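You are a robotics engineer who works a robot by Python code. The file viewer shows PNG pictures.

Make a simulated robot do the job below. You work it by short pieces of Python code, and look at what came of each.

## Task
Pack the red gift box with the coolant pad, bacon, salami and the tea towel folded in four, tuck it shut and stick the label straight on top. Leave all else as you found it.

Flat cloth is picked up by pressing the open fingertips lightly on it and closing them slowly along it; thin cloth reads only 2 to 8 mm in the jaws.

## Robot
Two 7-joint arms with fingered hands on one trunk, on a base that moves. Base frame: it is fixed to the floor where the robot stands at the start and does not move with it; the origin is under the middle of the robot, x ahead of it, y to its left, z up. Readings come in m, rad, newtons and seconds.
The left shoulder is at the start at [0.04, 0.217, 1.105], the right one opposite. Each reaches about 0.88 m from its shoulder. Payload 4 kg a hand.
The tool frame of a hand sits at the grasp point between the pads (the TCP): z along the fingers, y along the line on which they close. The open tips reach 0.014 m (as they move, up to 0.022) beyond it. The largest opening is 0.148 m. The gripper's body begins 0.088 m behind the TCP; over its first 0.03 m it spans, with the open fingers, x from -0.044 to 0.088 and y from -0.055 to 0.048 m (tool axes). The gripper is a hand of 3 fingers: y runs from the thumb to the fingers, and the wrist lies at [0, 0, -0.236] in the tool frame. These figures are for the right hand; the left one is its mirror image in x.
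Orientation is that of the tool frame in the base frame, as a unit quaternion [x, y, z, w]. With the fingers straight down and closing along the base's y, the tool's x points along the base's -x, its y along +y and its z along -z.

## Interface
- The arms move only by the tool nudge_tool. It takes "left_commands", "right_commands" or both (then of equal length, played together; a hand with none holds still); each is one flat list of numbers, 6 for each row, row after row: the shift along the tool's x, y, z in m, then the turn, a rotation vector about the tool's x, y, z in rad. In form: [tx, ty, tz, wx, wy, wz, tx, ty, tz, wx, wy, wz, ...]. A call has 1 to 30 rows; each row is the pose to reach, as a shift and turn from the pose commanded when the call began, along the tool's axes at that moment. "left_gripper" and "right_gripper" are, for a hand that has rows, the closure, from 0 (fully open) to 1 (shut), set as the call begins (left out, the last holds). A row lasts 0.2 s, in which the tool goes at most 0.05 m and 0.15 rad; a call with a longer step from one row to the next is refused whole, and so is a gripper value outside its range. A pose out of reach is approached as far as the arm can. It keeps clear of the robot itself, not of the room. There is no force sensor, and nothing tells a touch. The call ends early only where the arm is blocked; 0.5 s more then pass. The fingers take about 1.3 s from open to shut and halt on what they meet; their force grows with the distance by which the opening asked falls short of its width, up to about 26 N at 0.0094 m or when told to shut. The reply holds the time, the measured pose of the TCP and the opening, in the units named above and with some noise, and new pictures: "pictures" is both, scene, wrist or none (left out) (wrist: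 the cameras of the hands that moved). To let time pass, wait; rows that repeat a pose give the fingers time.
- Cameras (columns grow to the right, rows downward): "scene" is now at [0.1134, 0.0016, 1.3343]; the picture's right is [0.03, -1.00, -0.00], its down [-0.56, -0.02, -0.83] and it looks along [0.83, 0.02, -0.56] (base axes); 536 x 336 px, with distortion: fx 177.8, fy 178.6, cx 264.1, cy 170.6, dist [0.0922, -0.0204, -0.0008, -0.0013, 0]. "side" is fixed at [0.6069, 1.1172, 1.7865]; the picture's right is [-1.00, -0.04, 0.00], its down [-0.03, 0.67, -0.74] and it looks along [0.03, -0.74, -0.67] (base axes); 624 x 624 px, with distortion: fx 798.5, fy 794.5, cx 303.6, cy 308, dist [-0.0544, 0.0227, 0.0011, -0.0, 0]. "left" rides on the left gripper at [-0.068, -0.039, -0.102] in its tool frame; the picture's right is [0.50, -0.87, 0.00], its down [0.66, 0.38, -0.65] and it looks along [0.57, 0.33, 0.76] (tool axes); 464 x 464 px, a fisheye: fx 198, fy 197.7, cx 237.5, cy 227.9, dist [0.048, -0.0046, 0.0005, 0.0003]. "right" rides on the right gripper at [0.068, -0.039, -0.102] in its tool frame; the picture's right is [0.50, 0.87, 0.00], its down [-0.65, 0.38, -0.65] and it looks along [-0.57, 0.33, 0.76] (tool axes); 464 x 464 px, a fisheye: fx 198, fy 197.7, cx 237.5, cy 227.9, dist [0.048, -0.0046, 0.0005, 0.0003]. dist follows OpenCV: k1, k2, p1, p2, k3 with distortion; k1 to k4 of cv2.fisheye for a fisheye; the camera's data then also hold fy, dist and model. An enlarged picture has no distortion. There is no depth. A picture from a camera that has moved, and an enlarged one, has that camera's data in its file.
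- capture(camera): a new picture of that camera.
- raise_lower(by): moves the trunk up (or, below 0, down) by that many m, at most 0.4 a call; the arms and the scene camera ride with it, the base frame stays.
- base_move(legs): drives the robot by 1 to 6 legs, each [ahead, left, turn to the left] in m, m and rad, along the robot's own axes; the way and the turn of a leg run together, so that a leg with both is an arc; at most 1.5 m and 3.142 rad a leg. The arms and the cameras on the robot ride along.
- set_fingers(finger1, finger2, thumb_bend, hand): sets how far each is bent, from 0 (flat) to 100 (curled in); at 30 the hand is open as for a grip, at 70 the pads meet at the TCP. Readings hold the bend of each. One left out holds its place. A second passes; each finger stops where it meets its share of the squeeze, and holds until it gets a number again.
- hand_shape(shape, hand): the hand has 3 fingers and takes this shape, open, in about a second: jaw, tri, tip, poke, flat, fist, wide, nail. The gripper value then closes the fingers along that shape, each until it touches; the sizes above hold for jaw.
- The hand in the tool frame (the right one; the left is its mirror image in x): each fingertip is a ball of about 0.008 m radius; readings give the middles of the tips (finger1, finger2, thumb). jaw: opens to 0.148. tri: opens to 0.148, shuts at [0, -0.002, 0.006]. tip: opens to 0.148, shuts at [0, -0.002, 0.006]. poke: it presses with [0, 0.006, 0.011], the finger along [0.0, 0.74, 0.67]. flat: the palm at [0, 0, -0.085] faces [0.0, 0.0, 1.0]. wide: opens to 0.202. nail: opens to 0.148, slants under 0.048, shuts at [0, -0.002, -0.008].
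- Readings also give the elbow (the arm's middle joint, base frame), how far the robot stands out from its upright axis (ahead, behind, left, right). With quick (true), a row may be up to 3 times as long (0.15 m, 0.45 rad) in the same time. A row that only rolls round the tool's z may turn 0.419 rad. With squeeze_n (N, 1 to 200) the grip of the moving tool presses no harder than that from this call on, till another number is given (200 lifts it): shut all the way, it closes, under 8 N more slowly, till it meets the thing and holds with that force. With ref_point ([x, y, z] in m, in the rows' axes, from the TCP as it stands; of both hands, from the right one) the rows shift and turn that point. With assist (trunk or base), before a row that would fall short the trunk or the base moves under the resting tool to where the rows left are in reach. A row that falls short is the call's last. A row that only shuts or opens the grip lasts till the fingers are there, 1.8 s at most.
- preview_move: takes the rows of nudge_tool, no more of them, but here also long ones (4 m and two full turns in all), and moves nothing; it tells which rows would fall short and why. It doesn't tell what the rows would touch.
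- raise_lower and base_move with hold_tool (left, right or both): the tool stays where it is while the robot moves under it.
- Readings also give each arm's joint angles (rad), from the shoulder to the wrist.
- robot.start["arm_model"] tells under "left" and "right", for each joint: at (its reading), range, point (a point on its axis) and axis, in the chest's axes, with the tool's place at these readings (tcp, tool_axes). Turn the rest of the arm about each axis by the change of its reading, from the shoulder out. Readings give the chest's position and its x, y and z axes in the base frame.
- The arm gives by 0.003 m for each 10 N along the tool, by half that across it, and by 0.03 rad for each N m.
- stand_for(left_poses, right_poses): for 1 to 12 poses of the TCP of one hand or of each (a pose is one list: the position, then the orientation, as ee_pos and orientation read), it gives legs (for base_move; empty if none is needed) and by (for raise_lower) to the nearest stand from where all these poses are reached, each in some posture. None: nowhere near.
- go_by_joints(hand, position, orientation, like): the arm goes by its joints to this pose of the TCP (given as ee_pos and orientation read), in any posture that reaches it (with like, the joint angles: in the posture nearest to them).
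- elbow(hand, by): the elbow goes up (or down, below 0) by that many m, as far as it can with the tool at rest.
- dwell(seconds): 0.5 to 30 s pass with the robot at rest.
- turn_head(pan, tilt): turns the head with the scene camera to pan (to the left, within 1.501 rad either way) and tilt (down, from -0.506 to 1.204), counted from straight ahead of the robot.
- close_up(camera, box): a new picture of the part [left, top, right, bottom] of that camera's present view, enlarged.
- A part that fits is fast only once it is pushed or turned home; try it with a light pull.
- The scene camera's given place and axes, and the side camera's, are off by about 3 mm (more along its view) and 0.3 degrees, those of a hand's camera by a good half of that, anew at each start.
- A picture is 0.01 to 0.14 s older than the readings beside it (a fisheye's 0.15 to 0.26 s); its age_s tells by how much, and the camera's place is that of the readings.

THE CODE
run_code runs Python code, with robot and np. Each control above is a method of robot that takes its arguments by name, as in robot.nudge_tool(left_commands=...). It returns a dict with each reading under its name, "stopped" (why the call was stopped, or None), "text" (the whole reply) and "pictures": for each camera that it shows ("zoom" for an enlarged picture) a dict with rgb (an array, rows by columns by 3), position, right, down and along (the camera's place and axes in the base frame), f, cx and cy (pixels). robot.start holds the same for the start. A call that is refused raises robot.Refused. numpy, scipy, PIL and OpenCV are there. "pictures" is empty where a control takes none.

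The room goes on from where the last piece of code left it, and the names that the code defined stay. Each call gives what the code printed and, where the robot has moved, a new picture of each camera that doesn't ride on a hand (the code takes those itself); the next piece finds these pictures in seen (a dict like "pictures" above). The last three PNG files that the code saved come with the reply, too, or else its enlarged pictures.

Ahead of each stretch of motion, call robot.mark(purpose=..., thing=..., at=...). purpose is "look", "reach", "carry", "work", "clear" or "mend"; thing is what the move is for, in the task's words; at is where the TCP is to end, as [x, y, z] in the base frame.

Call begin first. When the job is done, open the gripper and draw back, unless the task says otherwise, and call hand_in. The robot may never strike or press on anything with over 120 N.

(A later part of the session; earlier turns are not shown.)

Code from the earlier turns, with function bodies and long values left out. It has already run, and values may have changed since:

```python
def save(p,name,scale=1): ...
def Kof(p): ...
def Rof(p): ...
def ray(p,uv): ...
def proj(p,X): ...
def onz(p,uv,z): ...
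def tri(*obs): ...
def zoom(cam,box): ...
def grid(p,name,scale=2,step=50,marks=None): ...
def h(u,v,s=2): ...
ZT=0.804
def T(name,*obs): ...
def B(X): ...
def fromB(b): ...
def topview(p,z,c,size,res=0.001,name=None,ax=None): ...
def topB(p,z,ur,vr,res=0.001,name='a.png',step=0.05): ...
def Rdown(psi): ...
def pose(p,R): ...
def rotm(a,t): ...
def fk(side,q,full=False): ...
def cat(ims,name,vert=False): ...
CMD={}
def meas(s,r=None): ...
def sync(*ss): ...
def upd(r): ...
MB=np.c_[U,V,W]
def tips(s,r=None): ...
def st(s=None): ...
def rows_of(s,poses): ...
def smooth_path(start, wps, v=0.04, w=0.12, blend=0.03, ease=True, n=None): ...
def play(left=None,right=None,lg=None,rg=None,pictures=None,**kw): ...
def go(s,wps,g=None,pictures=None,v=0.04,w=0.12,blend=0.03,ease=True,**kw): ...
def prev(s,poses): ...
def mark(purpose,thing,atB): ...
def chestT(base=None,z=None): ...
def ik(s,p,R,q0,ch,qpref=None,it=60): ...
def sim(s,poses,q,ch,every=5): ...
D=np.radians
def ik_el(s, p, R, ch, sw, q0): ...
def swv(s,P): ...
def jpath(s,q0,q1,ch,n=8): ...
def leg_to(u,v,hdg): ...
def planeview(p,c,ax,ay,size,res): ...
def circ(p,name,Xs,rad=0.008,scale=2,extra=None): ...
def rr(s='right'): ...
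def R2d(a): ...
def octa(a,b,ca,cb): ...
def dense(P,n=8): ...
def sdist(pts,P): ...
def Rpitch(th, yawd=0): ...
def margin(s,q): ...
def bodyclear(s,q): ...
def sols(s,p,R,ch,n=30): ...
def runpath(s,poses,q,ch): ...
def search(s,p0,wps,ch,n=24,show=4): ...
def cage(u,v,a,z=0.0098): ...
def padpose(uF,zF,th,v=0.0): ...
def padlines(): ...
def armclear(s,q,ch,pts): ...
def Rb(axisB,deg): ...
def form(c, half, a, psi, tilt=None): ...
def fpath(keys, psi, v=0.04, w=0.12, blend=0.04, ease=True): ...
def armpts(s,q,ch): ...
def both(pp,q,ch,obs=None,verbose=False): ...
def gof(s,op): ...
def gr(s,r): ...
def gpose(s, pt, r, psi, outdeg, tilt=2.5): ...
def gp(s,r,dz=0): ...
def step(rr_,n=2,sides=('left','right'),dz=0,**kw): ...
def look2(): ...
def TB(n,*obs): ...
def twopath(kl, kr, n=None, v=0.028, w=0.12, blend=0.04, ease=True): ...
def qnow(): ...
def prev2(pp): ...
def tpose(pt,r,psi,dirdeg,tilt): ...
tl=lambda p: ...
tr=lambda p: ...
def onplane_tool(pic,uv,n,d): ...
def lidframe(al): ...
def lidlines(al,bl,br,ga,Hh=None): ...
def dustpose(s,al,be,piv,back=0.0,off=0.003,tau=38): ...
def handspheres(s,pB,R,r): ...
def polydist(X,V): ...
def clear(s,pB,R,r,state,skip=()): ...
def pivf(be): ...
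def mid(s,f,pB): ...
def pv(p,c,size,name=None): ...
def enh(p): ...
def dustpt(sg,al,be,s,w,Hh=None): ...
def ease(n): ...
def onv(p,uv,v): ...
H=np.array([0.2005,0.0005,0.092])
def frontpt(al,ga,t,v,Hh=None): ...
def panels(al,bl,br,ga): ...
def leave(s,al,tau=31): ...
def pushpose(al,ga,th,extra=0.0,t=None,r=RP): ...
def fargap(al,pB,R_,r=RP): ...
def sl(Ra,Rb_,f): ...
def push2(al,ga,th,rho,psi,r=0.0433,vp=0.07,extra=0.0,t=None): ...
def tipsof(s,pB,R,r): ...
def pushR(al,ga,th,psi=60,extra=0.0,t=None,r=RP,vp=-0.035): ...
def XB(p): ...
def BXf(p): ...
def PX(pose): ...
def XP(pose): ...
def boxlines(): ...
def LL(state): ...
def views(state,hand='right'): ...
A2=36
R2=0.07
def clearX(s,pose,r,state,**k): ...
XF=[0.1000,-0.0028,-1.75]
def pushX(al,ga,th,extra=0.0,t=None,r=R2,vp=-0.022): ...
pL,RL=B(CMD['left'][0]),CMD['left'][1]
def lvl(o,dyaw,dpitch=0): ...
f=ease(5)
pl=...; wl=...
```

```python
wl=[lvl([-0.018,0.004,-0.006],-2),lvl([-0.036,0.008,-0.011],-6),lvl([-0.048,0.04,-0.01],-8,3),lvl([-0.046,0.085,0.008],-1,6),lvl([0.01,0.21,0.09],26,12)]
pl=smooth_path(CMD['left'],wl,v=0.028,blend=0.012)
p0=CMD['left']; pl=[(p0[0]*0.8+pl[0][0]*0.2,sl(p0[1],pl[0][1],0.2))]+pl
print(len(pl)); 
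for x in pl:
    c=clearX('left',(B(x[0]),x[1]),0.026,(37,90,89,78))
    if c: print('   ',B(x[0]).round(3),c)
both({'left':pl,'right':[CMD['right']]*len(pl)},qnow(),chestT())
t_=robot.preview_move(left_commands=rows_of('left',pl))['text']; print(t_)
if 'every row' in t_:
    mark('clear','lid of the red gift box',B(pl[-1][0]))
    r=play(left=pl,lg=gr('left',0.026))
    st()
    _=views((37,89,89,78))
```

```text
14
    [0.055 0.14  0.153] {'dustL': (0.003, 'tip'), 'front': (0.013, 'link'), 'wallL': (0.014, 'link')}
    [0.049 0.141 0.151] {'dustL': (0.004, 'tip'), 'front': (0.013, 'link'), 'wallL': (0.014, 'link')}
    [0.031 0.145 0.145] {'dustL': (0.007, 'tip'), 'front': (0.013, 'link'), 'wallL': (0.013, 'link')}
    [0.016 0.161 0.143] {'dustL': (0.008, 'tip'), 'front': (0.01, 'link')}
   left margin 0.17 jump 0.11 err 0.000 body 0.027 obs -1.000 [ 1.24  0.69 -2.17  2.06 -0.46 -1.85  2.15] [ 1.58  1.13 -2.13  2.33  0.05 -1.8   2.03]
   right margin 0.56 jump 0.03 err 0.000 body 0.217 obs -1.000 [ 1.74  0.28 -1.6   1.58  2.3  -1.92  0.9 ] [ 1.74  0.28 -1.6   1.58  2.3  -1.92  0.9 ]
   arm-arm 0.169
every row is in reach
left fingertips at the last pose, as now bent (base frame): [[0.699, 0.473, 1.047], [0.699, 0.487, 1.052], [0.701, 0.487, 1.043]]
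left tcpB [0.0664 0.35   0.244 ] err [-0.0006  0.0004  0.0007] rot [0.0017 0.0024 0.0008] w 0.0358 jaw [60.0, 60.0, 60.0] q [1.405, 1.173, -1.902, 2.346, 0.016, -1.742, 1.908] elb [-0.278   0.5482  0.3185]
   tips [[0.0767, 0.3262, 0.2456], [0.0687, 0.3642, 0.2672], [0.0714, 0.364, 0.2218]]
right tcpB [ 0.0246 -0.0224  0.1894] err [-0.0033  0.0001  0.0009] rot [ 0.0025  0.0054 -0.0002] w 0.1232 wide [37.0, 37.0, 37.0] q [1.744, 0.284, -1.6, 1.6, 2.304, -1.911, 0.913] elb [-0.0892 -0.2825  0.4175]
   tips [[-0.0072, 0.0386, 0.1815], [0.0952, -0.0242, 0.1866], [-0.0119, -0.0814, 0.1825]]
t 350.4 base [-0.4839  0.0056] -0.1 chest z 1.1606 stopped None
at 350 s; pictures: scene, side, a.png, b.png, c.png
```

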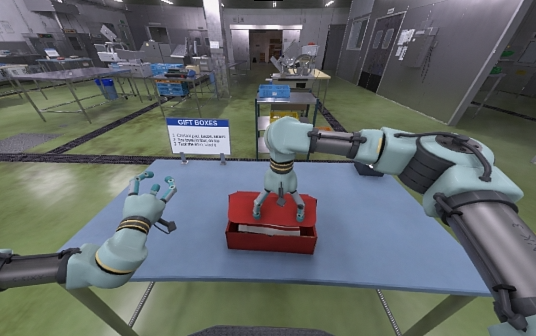

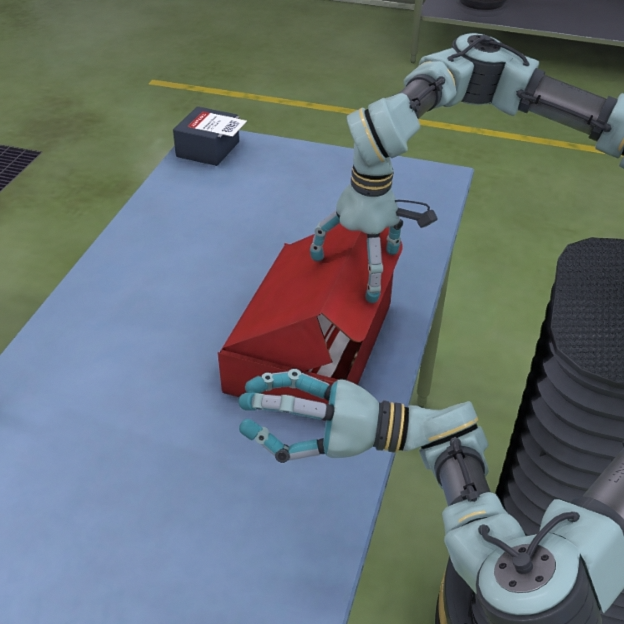

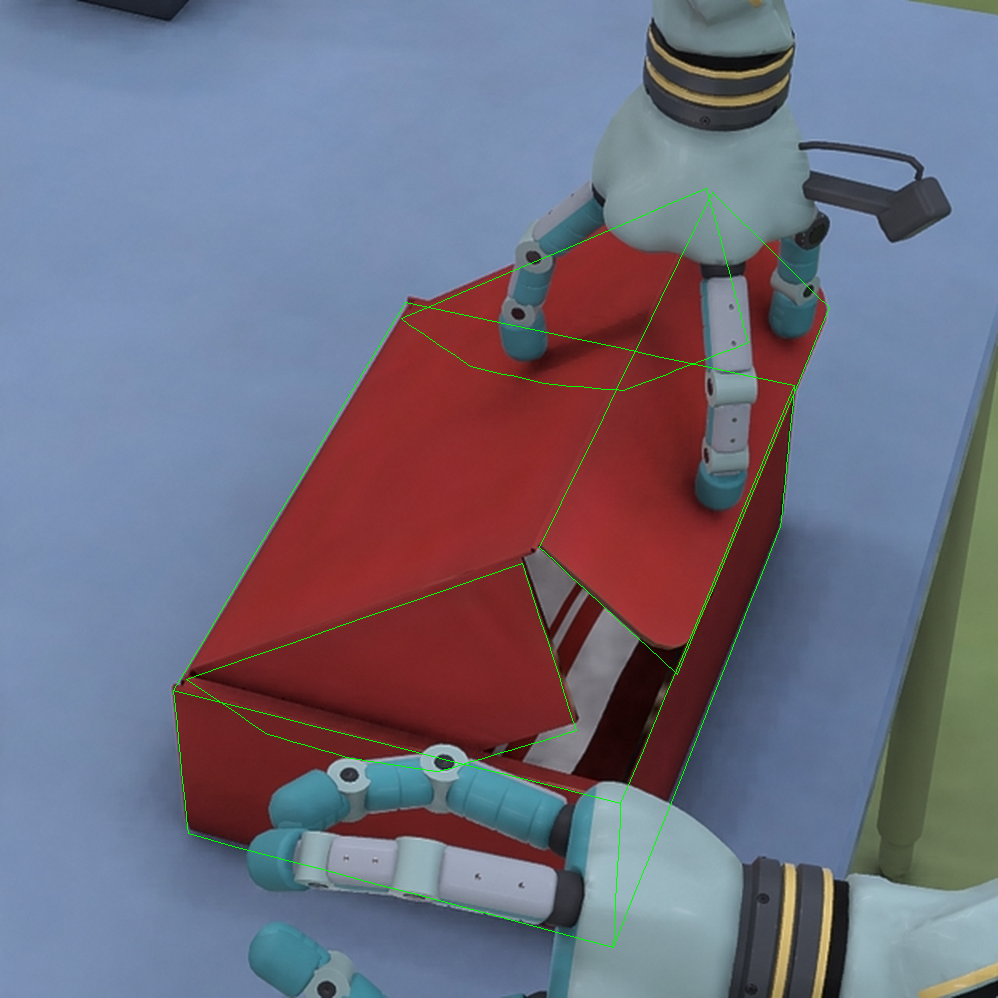

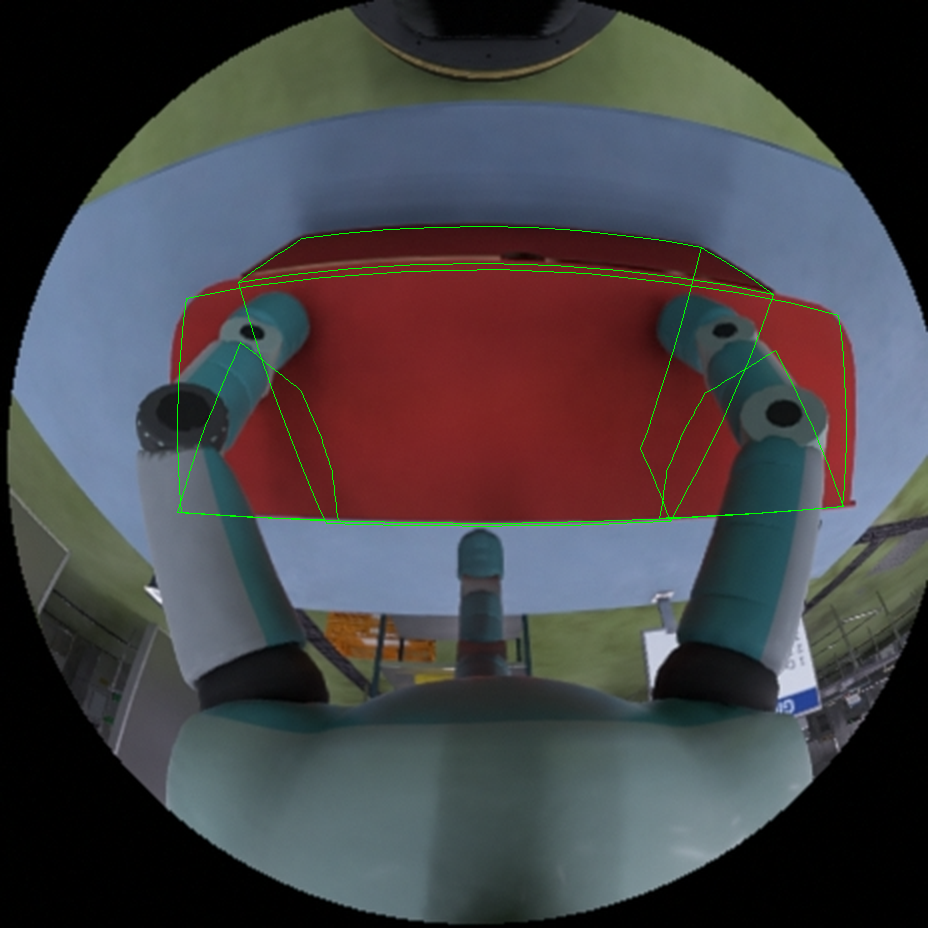

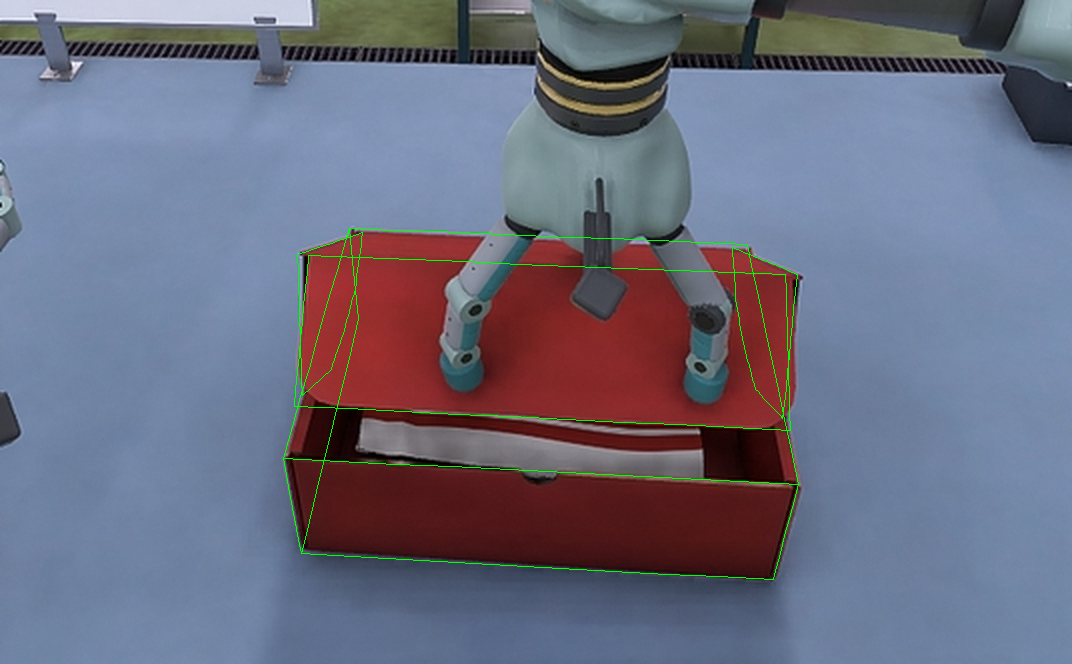

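```python
from scipy.optimize import brentq
def tuck(al,ga,gap=0.0005,extra=0.0):
    def tt(th): return 0.0675-0.0095*D(ga-al+36+th)
    def f(th):
        p_,R_=pushR(al,ga,th,60,extra,tt(th),R2,-0.022); return fargap(al,p_,R_,R2)[1]-gap
    th=brentq(f,-30,60); P_=pushX(al,ga,th,extra,tt(th))
    return (P_[0]+[0.002,0,0],P_[1]),th,tt(th)
for al,ga in ((37,78),(36,88),(33,97),(29,103),(25.5,105),(23,105),(20,103),(18,102),(16,100)):
    P_,th,t_=tuck(al,ga); c=clearX('right',P_,R2,(al,89,89,ga))
    print(al,ga,'th %.1f t %.3f'%(th,t_),P_[0].round(3),'flap tip',frontpt(al,ga,0.08,0).round(4),c)
print(B(CMD['right'][0]))
```

```text
Traceback (most recent call last):
  File "code152", line 9, in <module>
    P_,th,t_=tuck(al,ga); c=clearX('right',P_,R2,(al,89,89,ga))
             ~~~~^^^^^^^
  File "code152", line 6, in tuck
    th=brentq(f,-30,60); P_=pushX(al,ga,th,extra,tt(th))
ValueError: f(a) and f(b) must have different signs
at 350 s; pictures: none, as the robot has not moved
```

```python
def farg(al,p_,R_,r):
    es,ni=lidframe(al); T=tipsof('right',p_,R_,r); X=T[np.argmax(T[:,0])]; return float((X-H)@(-ni)-0.0095)
def tuck(al,ga,gap=0.0005,extra=0.0):
    def tt(th): return 0.0675-0.0095*D(ga-al+36+th)
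    def f(th):
        p_,R_=pushR(al,ga,th,60,extra,tt(th),R2,-0.022); return farg(al,p_,R_,R2)-gap
    th=brentq(f,-25,45); P_=pushX(al,ga,th,extra,tt(th))
    return (P_[0]+[0.002,0,0],P_[1]),th,tt(th)
for al,ga in ((37,78),(36,88),(33,97),(29,103),(25.5,105),(23,105),(20,103),(18,102),(16,100)):
    P_,th,t_=tuck(al,ga); c=clearX('right',P_,R2,(al,89,89,ga))
    print(al,ga,'th %.1f t %.3f'%(th,t_),P_[0].round(3),'flap tip',frontpt(al,ga,0.08,0).round(4),c)
print(B(CMD['right'][0]))
```

```text
37 78 th -1.0 t 0.055 [ 0.03  -0.023  0.19 ] flap tip [-0.0204  0.0005  0.1605] {'front': (-0.003, 'tip'), 'lid': (0.0, 'tip')}
36 88 th 0.5 t 0.053 [ 0.035 -0.023  0.181] flap tip [-0.0114  0.0005  0.1471] {'front': (-0.003, 'tip'), 'lid': (0.0, 'tip')}
33 97 th 2.7 t 0.050 [ 0.038 -0.023  0.168] flap tip [-0.0031  0.0005  0.1296] {'front': (-0.003, 'tip'), 'lid': (0.0, 'tip')}
29 103 th 5.4 t 0.048 [ 0.039 -0.023  0.155] flap tip [0.0027 0.0005 0.1125] {'front': (-0.003, 'tip'), 'lid': (-0.0, 'tip')}
25.5 105 th 8.0 t 0.047 [ 0.037 -0.023  0.145] flap tip [0.0045 0.0005 0.0999] {'front': (-0.003, 'tip'), 'lid': (-0.0, 'tip')}
23 105 th 10.0 t 0.046 [ 0.035 -0.023  0.138] flap tip [0.0043 0.0005 0.0913] {'front': (-0.003, 'tip'), 'lid': (-0.0, 'tip')}
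20 103 th 12.6 t 0.046 [ 0.032 -0.023  0.13 ] flap tip [0.0019 0.0005 0.0813] {'front': (-0.003, 'tip'), 'lid': (-0.0, 'tip'), 'wallF': (0.013, 'tip')}
18 102 th 14.4 t 0.045 [ 0.03  -0.023  0.125] flap tip [0.001  0.0005 0.0746] {'front': (-0.003, 'tip'), 'lid': (-0.0, 'tip'), 'wallF': (0.006, 'tip')}
16 100 th 16.2 t 0.045 [ 0.027 -0.023  0.119] flap tip [-0.0011  0.0005  0.0678] {'front': (-0.003, 'tip'), 'lid': (-0.0, 'tip'), 'wallF': (-0.0, 'tip')}
[ 0.028  -0.0225  0.1885]
at 350 s; pictures: none, as the robot has not moved
```

```python
wl=[tuck(a,g)[0] for a,g in ((36,88),(33.5,98),(29.5,105),(26,107))]
pl=smooth_path(CMD['right'],wl,n=8,blend=0.008)
mark('work','front flap of the lid',wl[-1][0])
r=play(right=pl)
st('right')
p1,p2,p3=views((26,89,89,107))
```

```text
right tcpB [ 0.0363 -0.0223  0.1479] err [-0.0032  0.0006  0.0022] rot [ 0.0009 -0.0046 -0.0033] w 0.1239 wide [37.0, 36.0, 37.0] q [1.662, 0.291, -1.614, 1.651, 2.107, -1.845, 0.927] elb [-0.0849 -0.2855  0.3867]
   tips [[0.005, 0.0387, 0.1369], [0.1073, -0.0234, 0.1513], [0.0006, -0.0814, 0.1384]]
t 352.5 base [-0.4839  0.0056] -0.1 chest z 1.1602 stopped None
at 352 s; pictures: scene, side, a.png, b.png, c.png
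```

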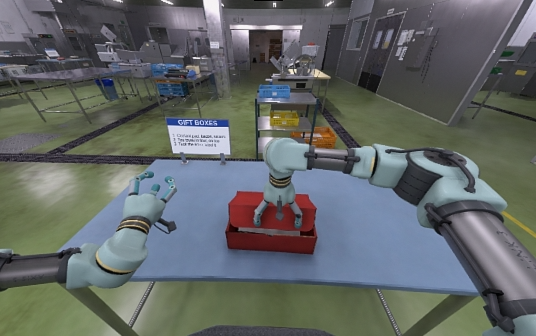

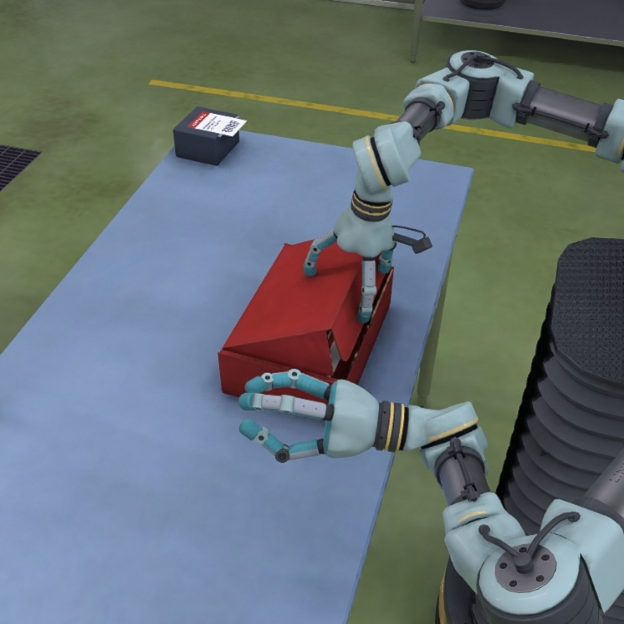

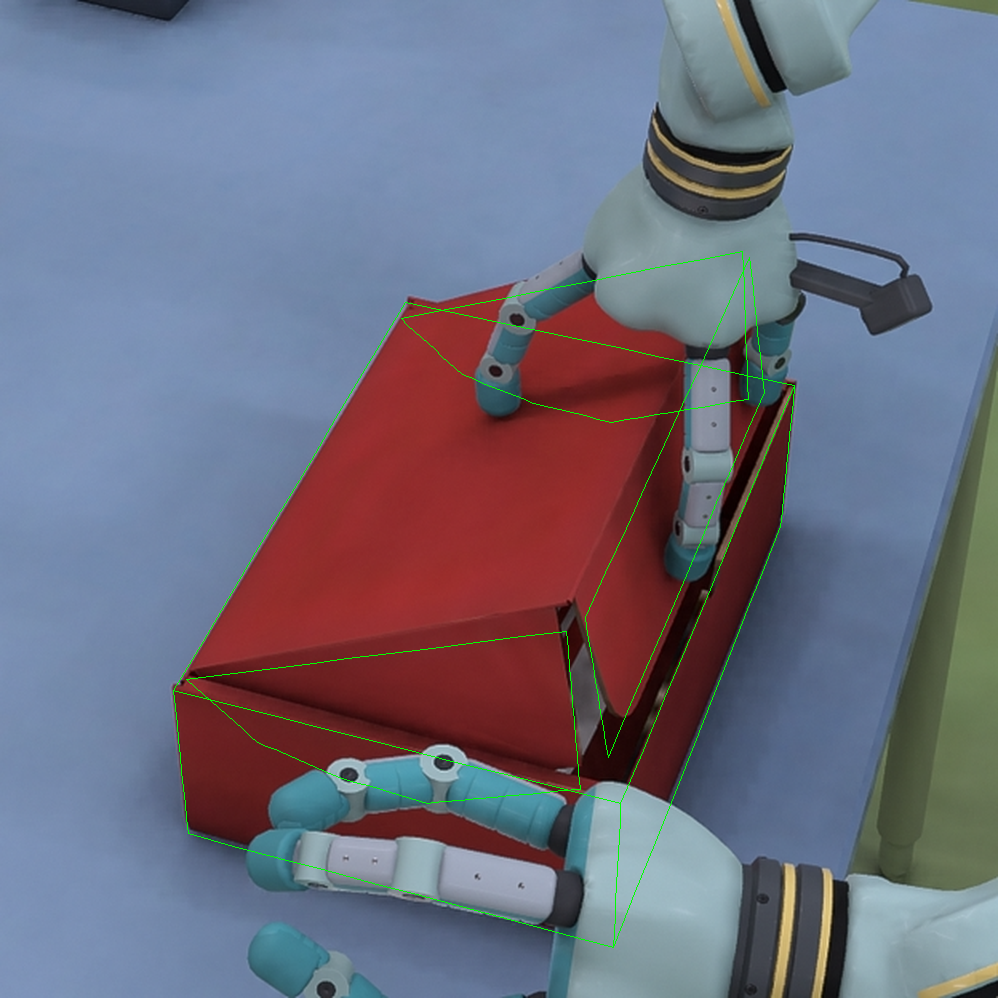

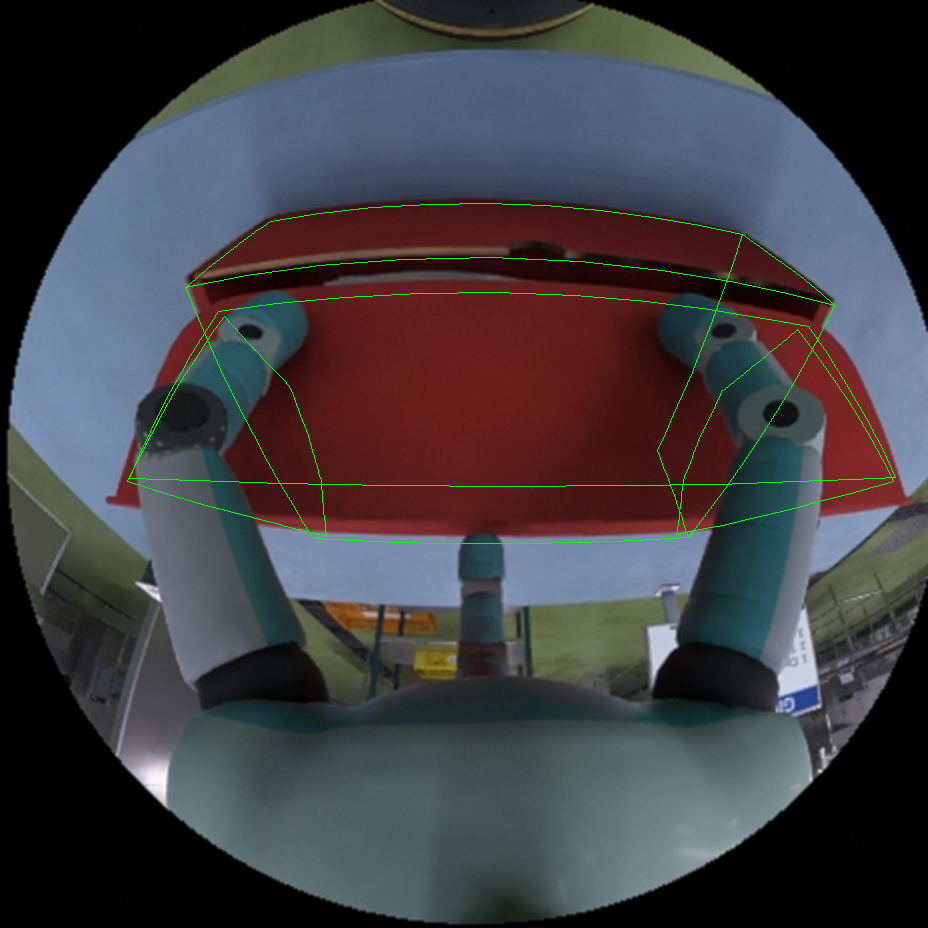

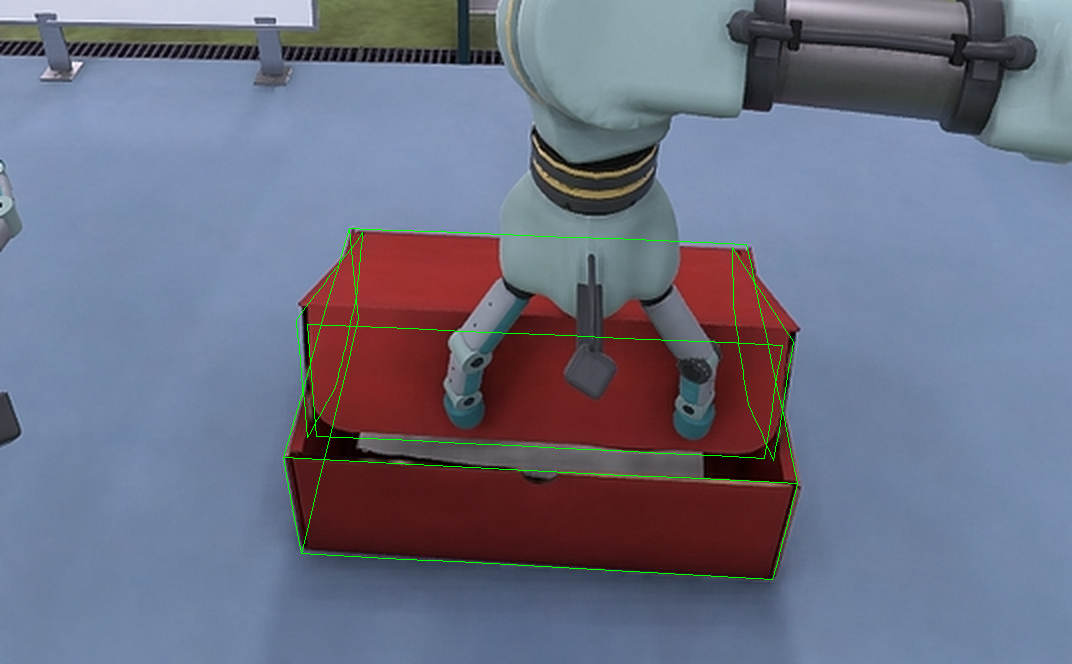

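```python
zs=zoom('side',[315,290,385,390]); save(zs,'a.png',1.6)
zc=zoom('scene',[235,215,305,255]); save(zc,'c.png',2)
zr=zoom('right',[150,90,330,180]); save(zr,'b.png',2)
```

```text
at 352 s; pictures: a.png, c.png, b.png
```

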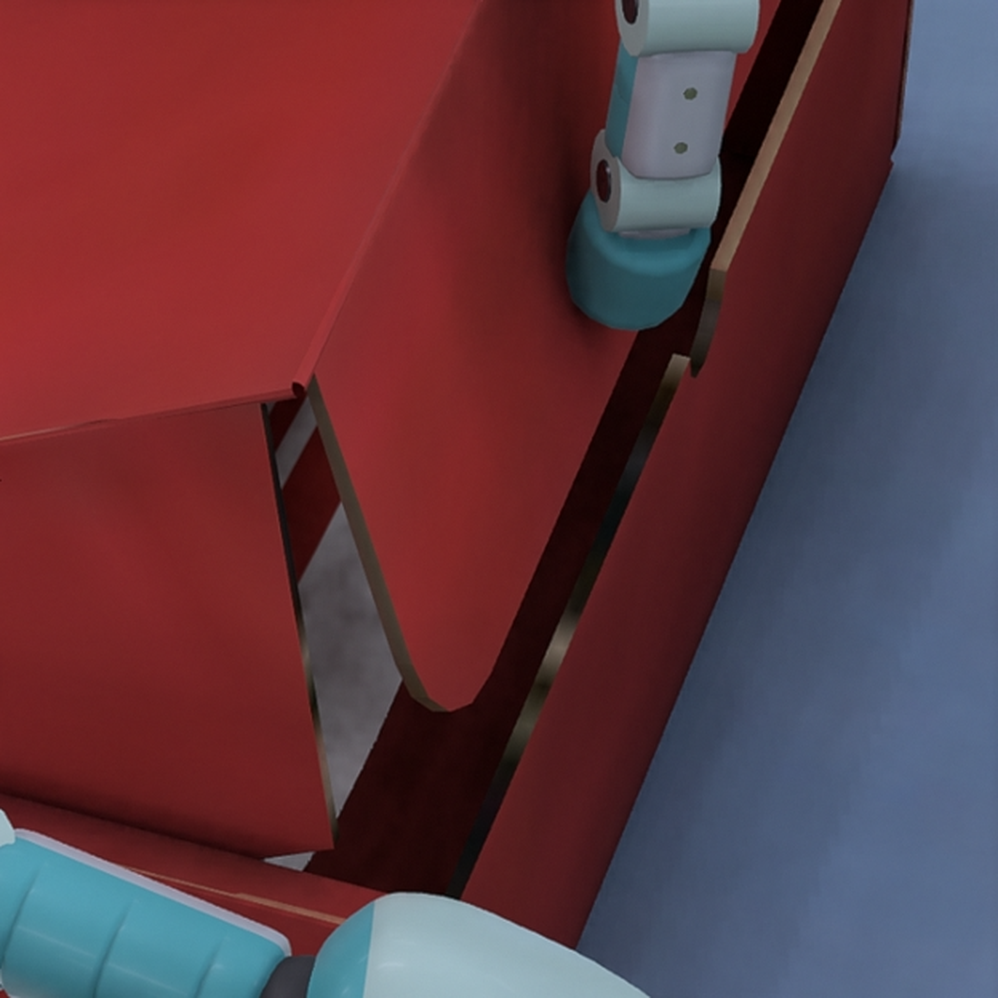

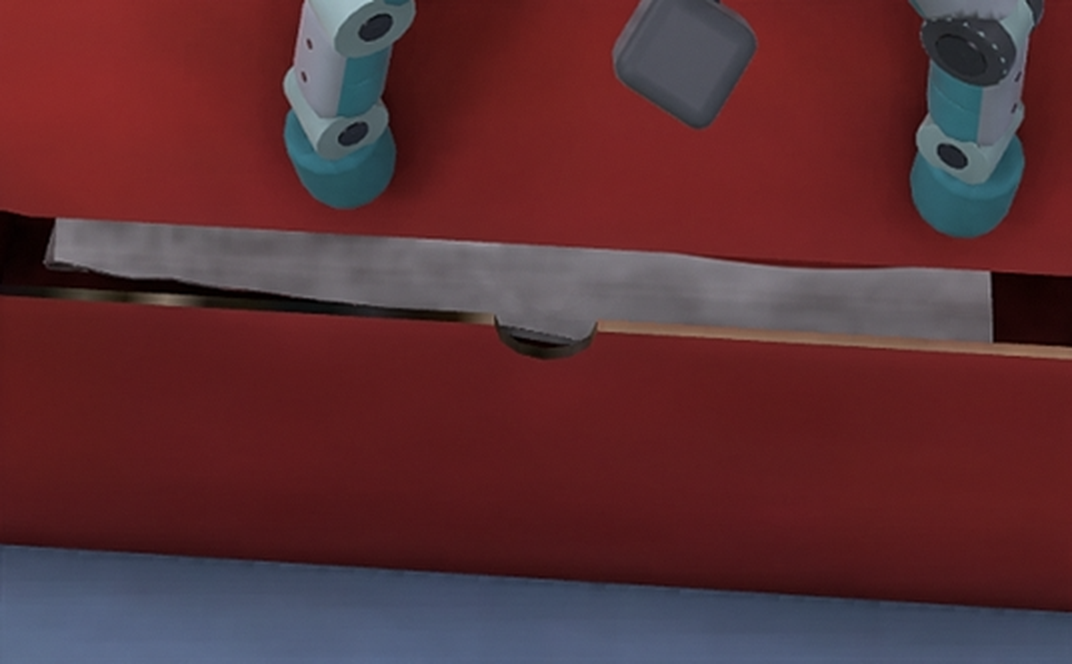

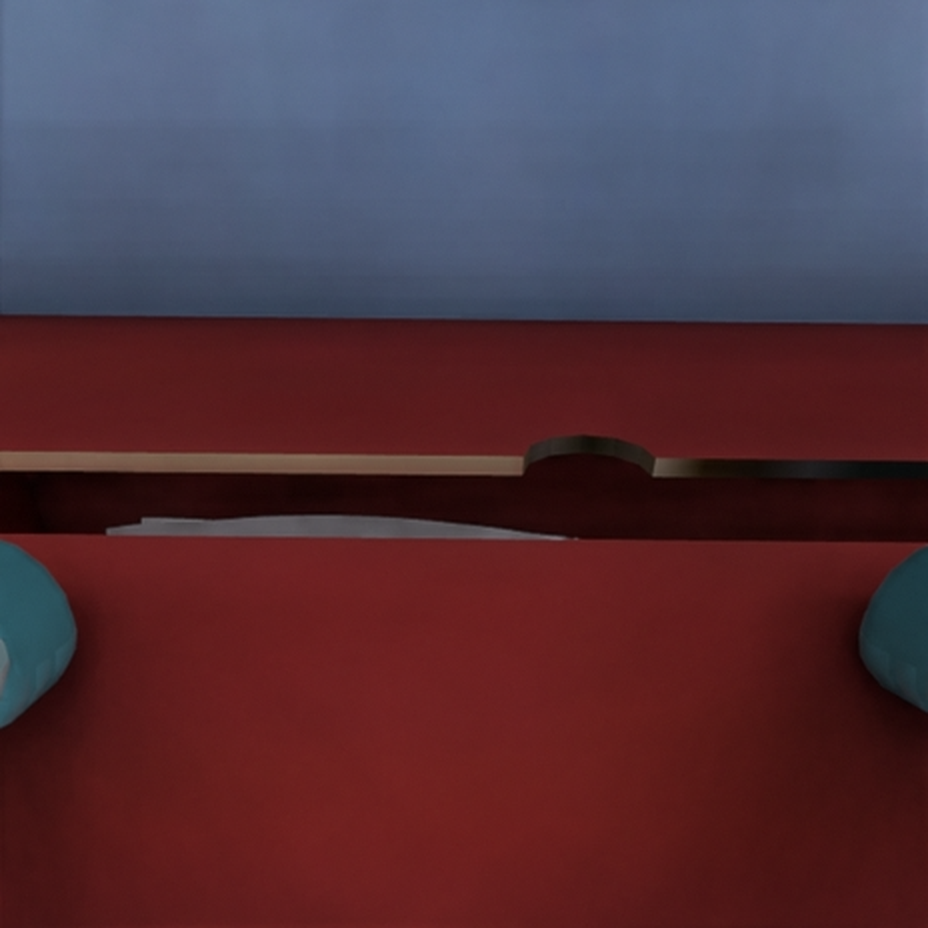

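```python
def edge(name,*obs):
    A=[];b=[]
    for p,uv in obs:
        o,d=ray(p,uv); o=BXf(B(o)); d=rotm([0,0,1],-D(XF[2]))@MB.T@d
        n=np.array([-d[2],d[0]]); n/=np.linalg.norm(n); A.append(n); b.append(n@o[[0,2]])
    x,res,_,_=np.linalg.lstsq(np.array(A),np.array(b),rcond=None); print(name,x.round(4),(np.array(A)@x-b).round(4)); return x
edge('flap tip outer',(zs,h(560,515,1.6)),(zc,h(540,245)),(zr,h(600,539)))
edge('rim inner',(zs,h(545,650,1.6)),(zc,h(620,321)),(zr,h(500,475)))
edge('rim outer',(zs,h(562,655,1.6)),(zc,h(620,333)),(zr,h(500,457)))
edge('crease',(zs,h(360,262,1.6)),(p3,h(620,322)))
print('towel near edge',BXf(B(onz(zr,h(350,516),ZT+0.06))),BXf(B(onz(zr,h(350,516),ZT+0.075))),BXf(B(onz(zr,h(350,516),ZT+0.05))))
edge('towel',(zr,h(570,539)),(zc,h(560,336)))
```

```text
flap tip outer [-0.0002  0.1129] [-0.0013 -0.0008  0.0021]
rim inner [-0.0016  0.0915] [-0.0016 -0.0006  0.0022]
rim outer [-0.0044  0.0915] [-0.0016 -0.0005  0.0021]
crease [0.0265 0.1852] [0. 0.]
towel near edge [ 0.0154 -0.0431  0.06  ] [ 0.0094 -0.0413  0.075 ] [ 0.0194 -0.0443  0.05  ]
towel [0.0229 0.0534] [0. 0.]
at 352 s; pictures: none, as the robot has not moved
```

```python
wl=[tuck(a,g)[0] for a,g in ((25,111),(21.5,110.5),(17.5,108))]
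for (a,g),w in zip(((25,111),(21.5,110.5),(17.5,108)),wl): print(w[0].round(4),frontpt(a,g,0.08,0).round(4),clearX('right',w,R2,(a,89,89,g)))
pl=smooth_path(CMD['right'],wl,n=6,blend=0.004)
mark('work','front flap of the lid',wl[-1][0])
r=play(right=pl)
st('right')
p1,p2,p3=views((19.5,89,89,103))
zs=zoom('side',[315,290,385,390]); save(zs,'d.png',1.6)
```

```text
[ 0.0419 -0.023   0.1422] [0.0128 0.0005 0.0971] {'front': (-0.003, 'tip'), 'lid': (-0.0, 'tip')}
[ 0.0389 -0.0229  0.133 ] [0.0121 0.0005 0.0857] {'front': (-0.003, 'tip'), 'lid': (-0.0, 'tip')}
[ 0.0345 -0.0227  0.1225] [0.0095 0.0005 0.0724] {'front': (-0.003, 'tip'), 'lid': (-0.0, 'tip'), 'wallF': (0.005, 'tip')}
right tcpB [ 0.0311 -0.0237  0.1243] err [-0.0035 -0.001   0.0018] rot [-0.0046 -0.012  -0.0004] w 0.1243 wide [37.0, 36.0, 37.0] q [1.62, 0.312, -1.646, 1.794, 1.901, -1.796, 1.042] elb [-0.0887 -0.2946  0.3738]
   tips [[0.0017, 0.0372, 0.1093], [0.1011, -0.0251, 0.1367], [-0.0033, -0.0828, 0.1105]]
t 354.2 base [-0.4838  0.0056] -0.1 chest z 1.1602 stopped None
at 354 s; pictures: scene, side, b.png, c.png, d.png
```

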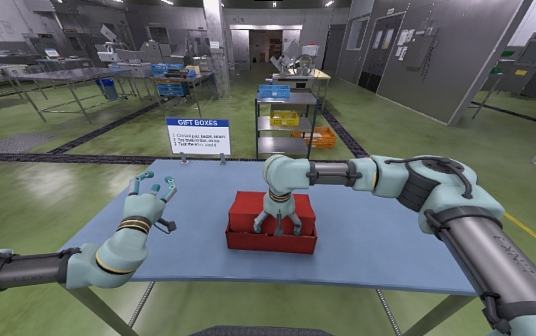

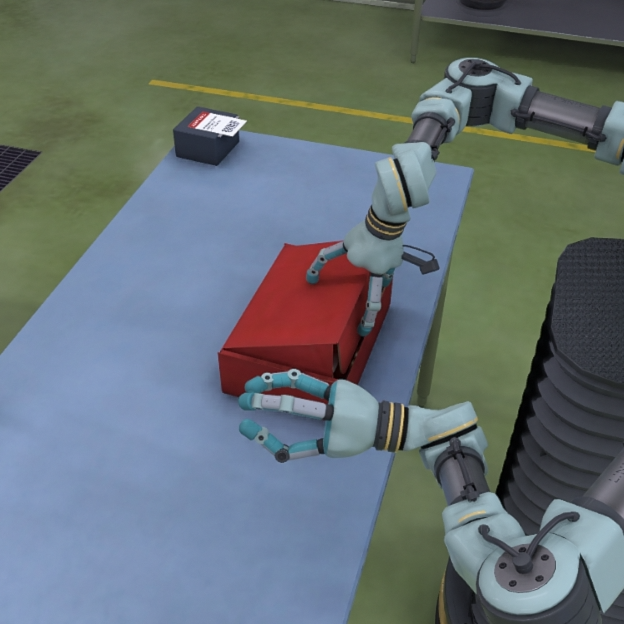

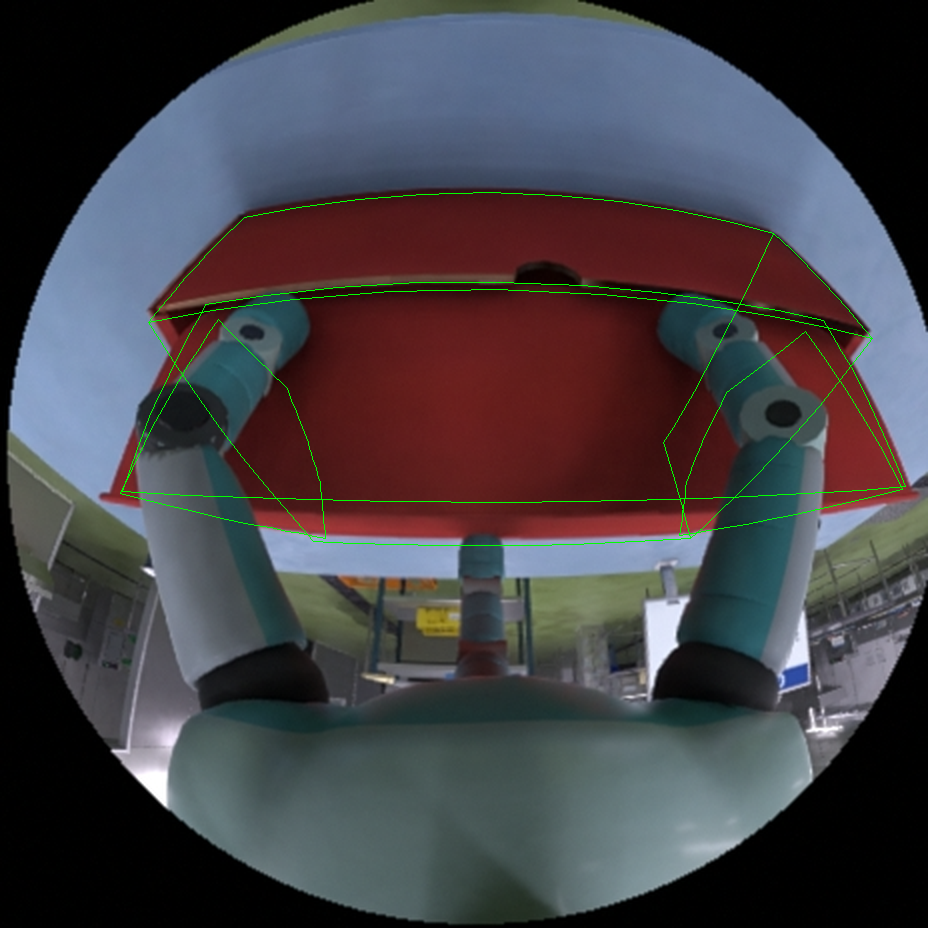

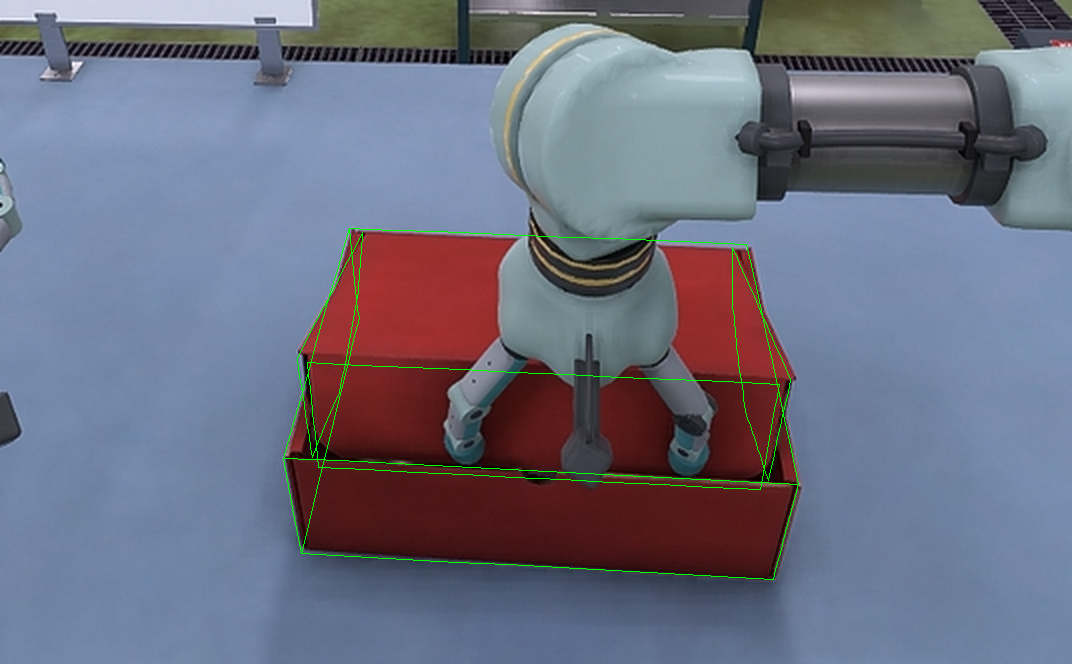

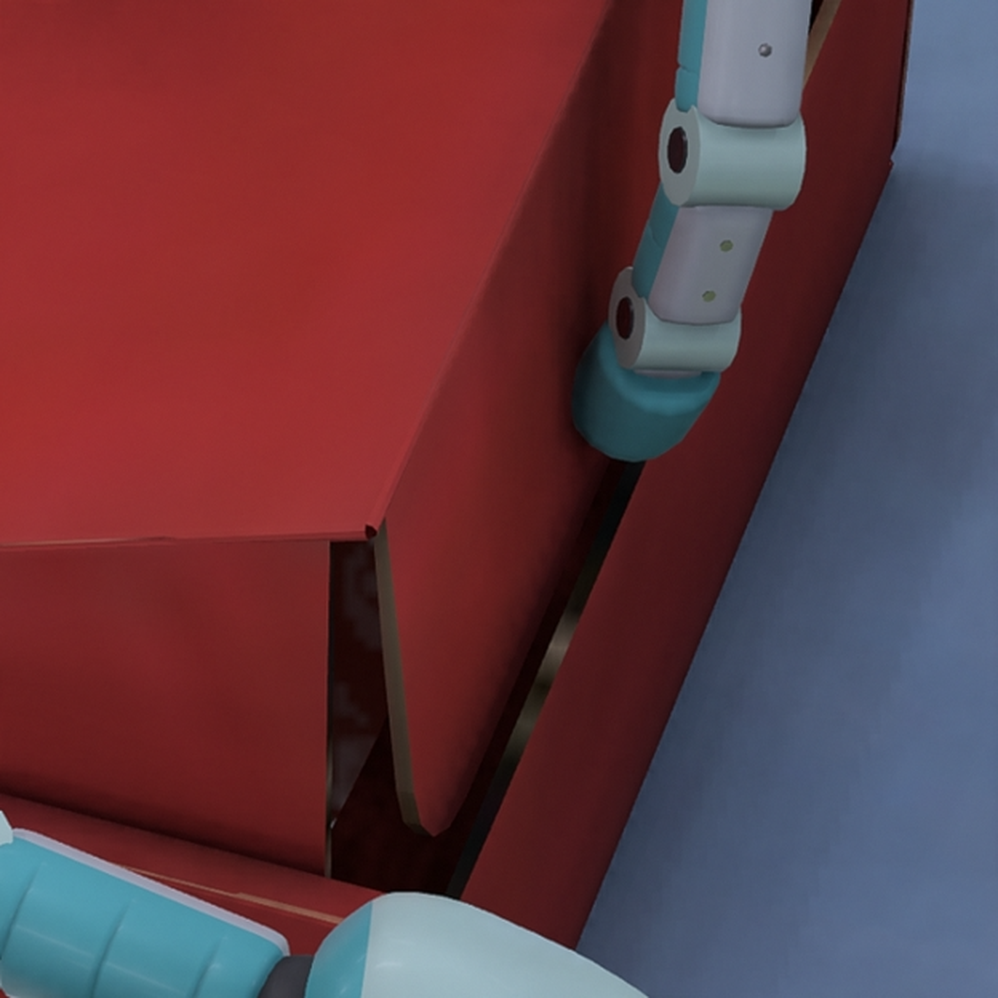

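```python
def farpose(u,z,th,vp=-0.022,r=R2):
    Tm=rotm([0,1,0],-D(th))
    return PX((np.array([u,vp,z])-Tm@np.array([r,0,-0.006]),MB@Tm@MB.T@Rdown(D(60))))
T=tipsof('right',*XP((B(CMD['right'][0]),CMD['right'][1])),R2); print(T.round(4)); print(tuck(17.5,108)[1])
wl=[farpose(0.096,0.1245,10),farpose(0.088,0.114,3),farpose(0.084,0.104,-3)]
for w,a in zip(wl,(15.5,9.5,4)): print(w[0].round(4),tipsof('right',*XP(w),R2).round(3).tolist(),clearX('right',w,R2,(a,89,89,90+a*0.6)))
pl=smooth_path(CMD['right'],wl,n=7,blend=0.004)
mark('work','lid of the red gift box',wl[-1][0])
r=play(right=pl)
st('right')
p1,p2,p3=views((4,89,89,92))
```

```text
[[ 0.0017  0.0392  0.1082]
 [ 0.1035 -0.0214  0.1337]
 [ 0.0017 -0.0821  0.1082]]
14.066303875722742
[ 0.0264 -0.0231  0.1183] [[-0.007, 0.039, 0.106], [0.096, -0.022, 0.124], [-0.007, -0.083, 0.106]] {'front': (-0.001, 'tip'), 'lid': (-0.008, 'tip'), 'wallF': (0.003, 'tip')}
[ 0.0181 -0.0228  0.1163] [[-0.017, 0.039, 0.109], [0.088, -0.022, 0.114], [-0.017, -0.083, 0.109]] {'front': (0.007, 'tip'), 'lid': (-0.008, 'tip'), 'wallF': (0.01, 'tip')}
[ 0.0148 -0.0227  0.1137] [[-0.021, 0.039, 0.109], [0.084, -0.022, 0.104], [-0.021, -0.083, 0.109]] {'front': (0.01, 'tip'), 'lid': (-0.007, 'tip'), 'wallF': (0.014, 'tip')}
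right tcpB [ 0.014  -0.0236  0.1137] err [-0.0008 -0.0009  0.    ] rot [-0.004  -0.0091 -0.0002] w 0.1206 wide [37.0, 39.0, 37.0] q [1.59, 0.283, -1.618, 1.581, 2.217, -1.864, 0.873] elb [-0.0832 -0.2837  0.3648]
   tips [[-0.0185, 0.0375, 0.1087], [0.078, -0.026, 0.1045], [-0.023, -0.0826, 0.1101]]
t 356.2 base [-0.4839  0.0056] -0.1 chest z 1.1613 stopped None
at 356 s; pictures: scene, side, a.png, b.png, c.png
```

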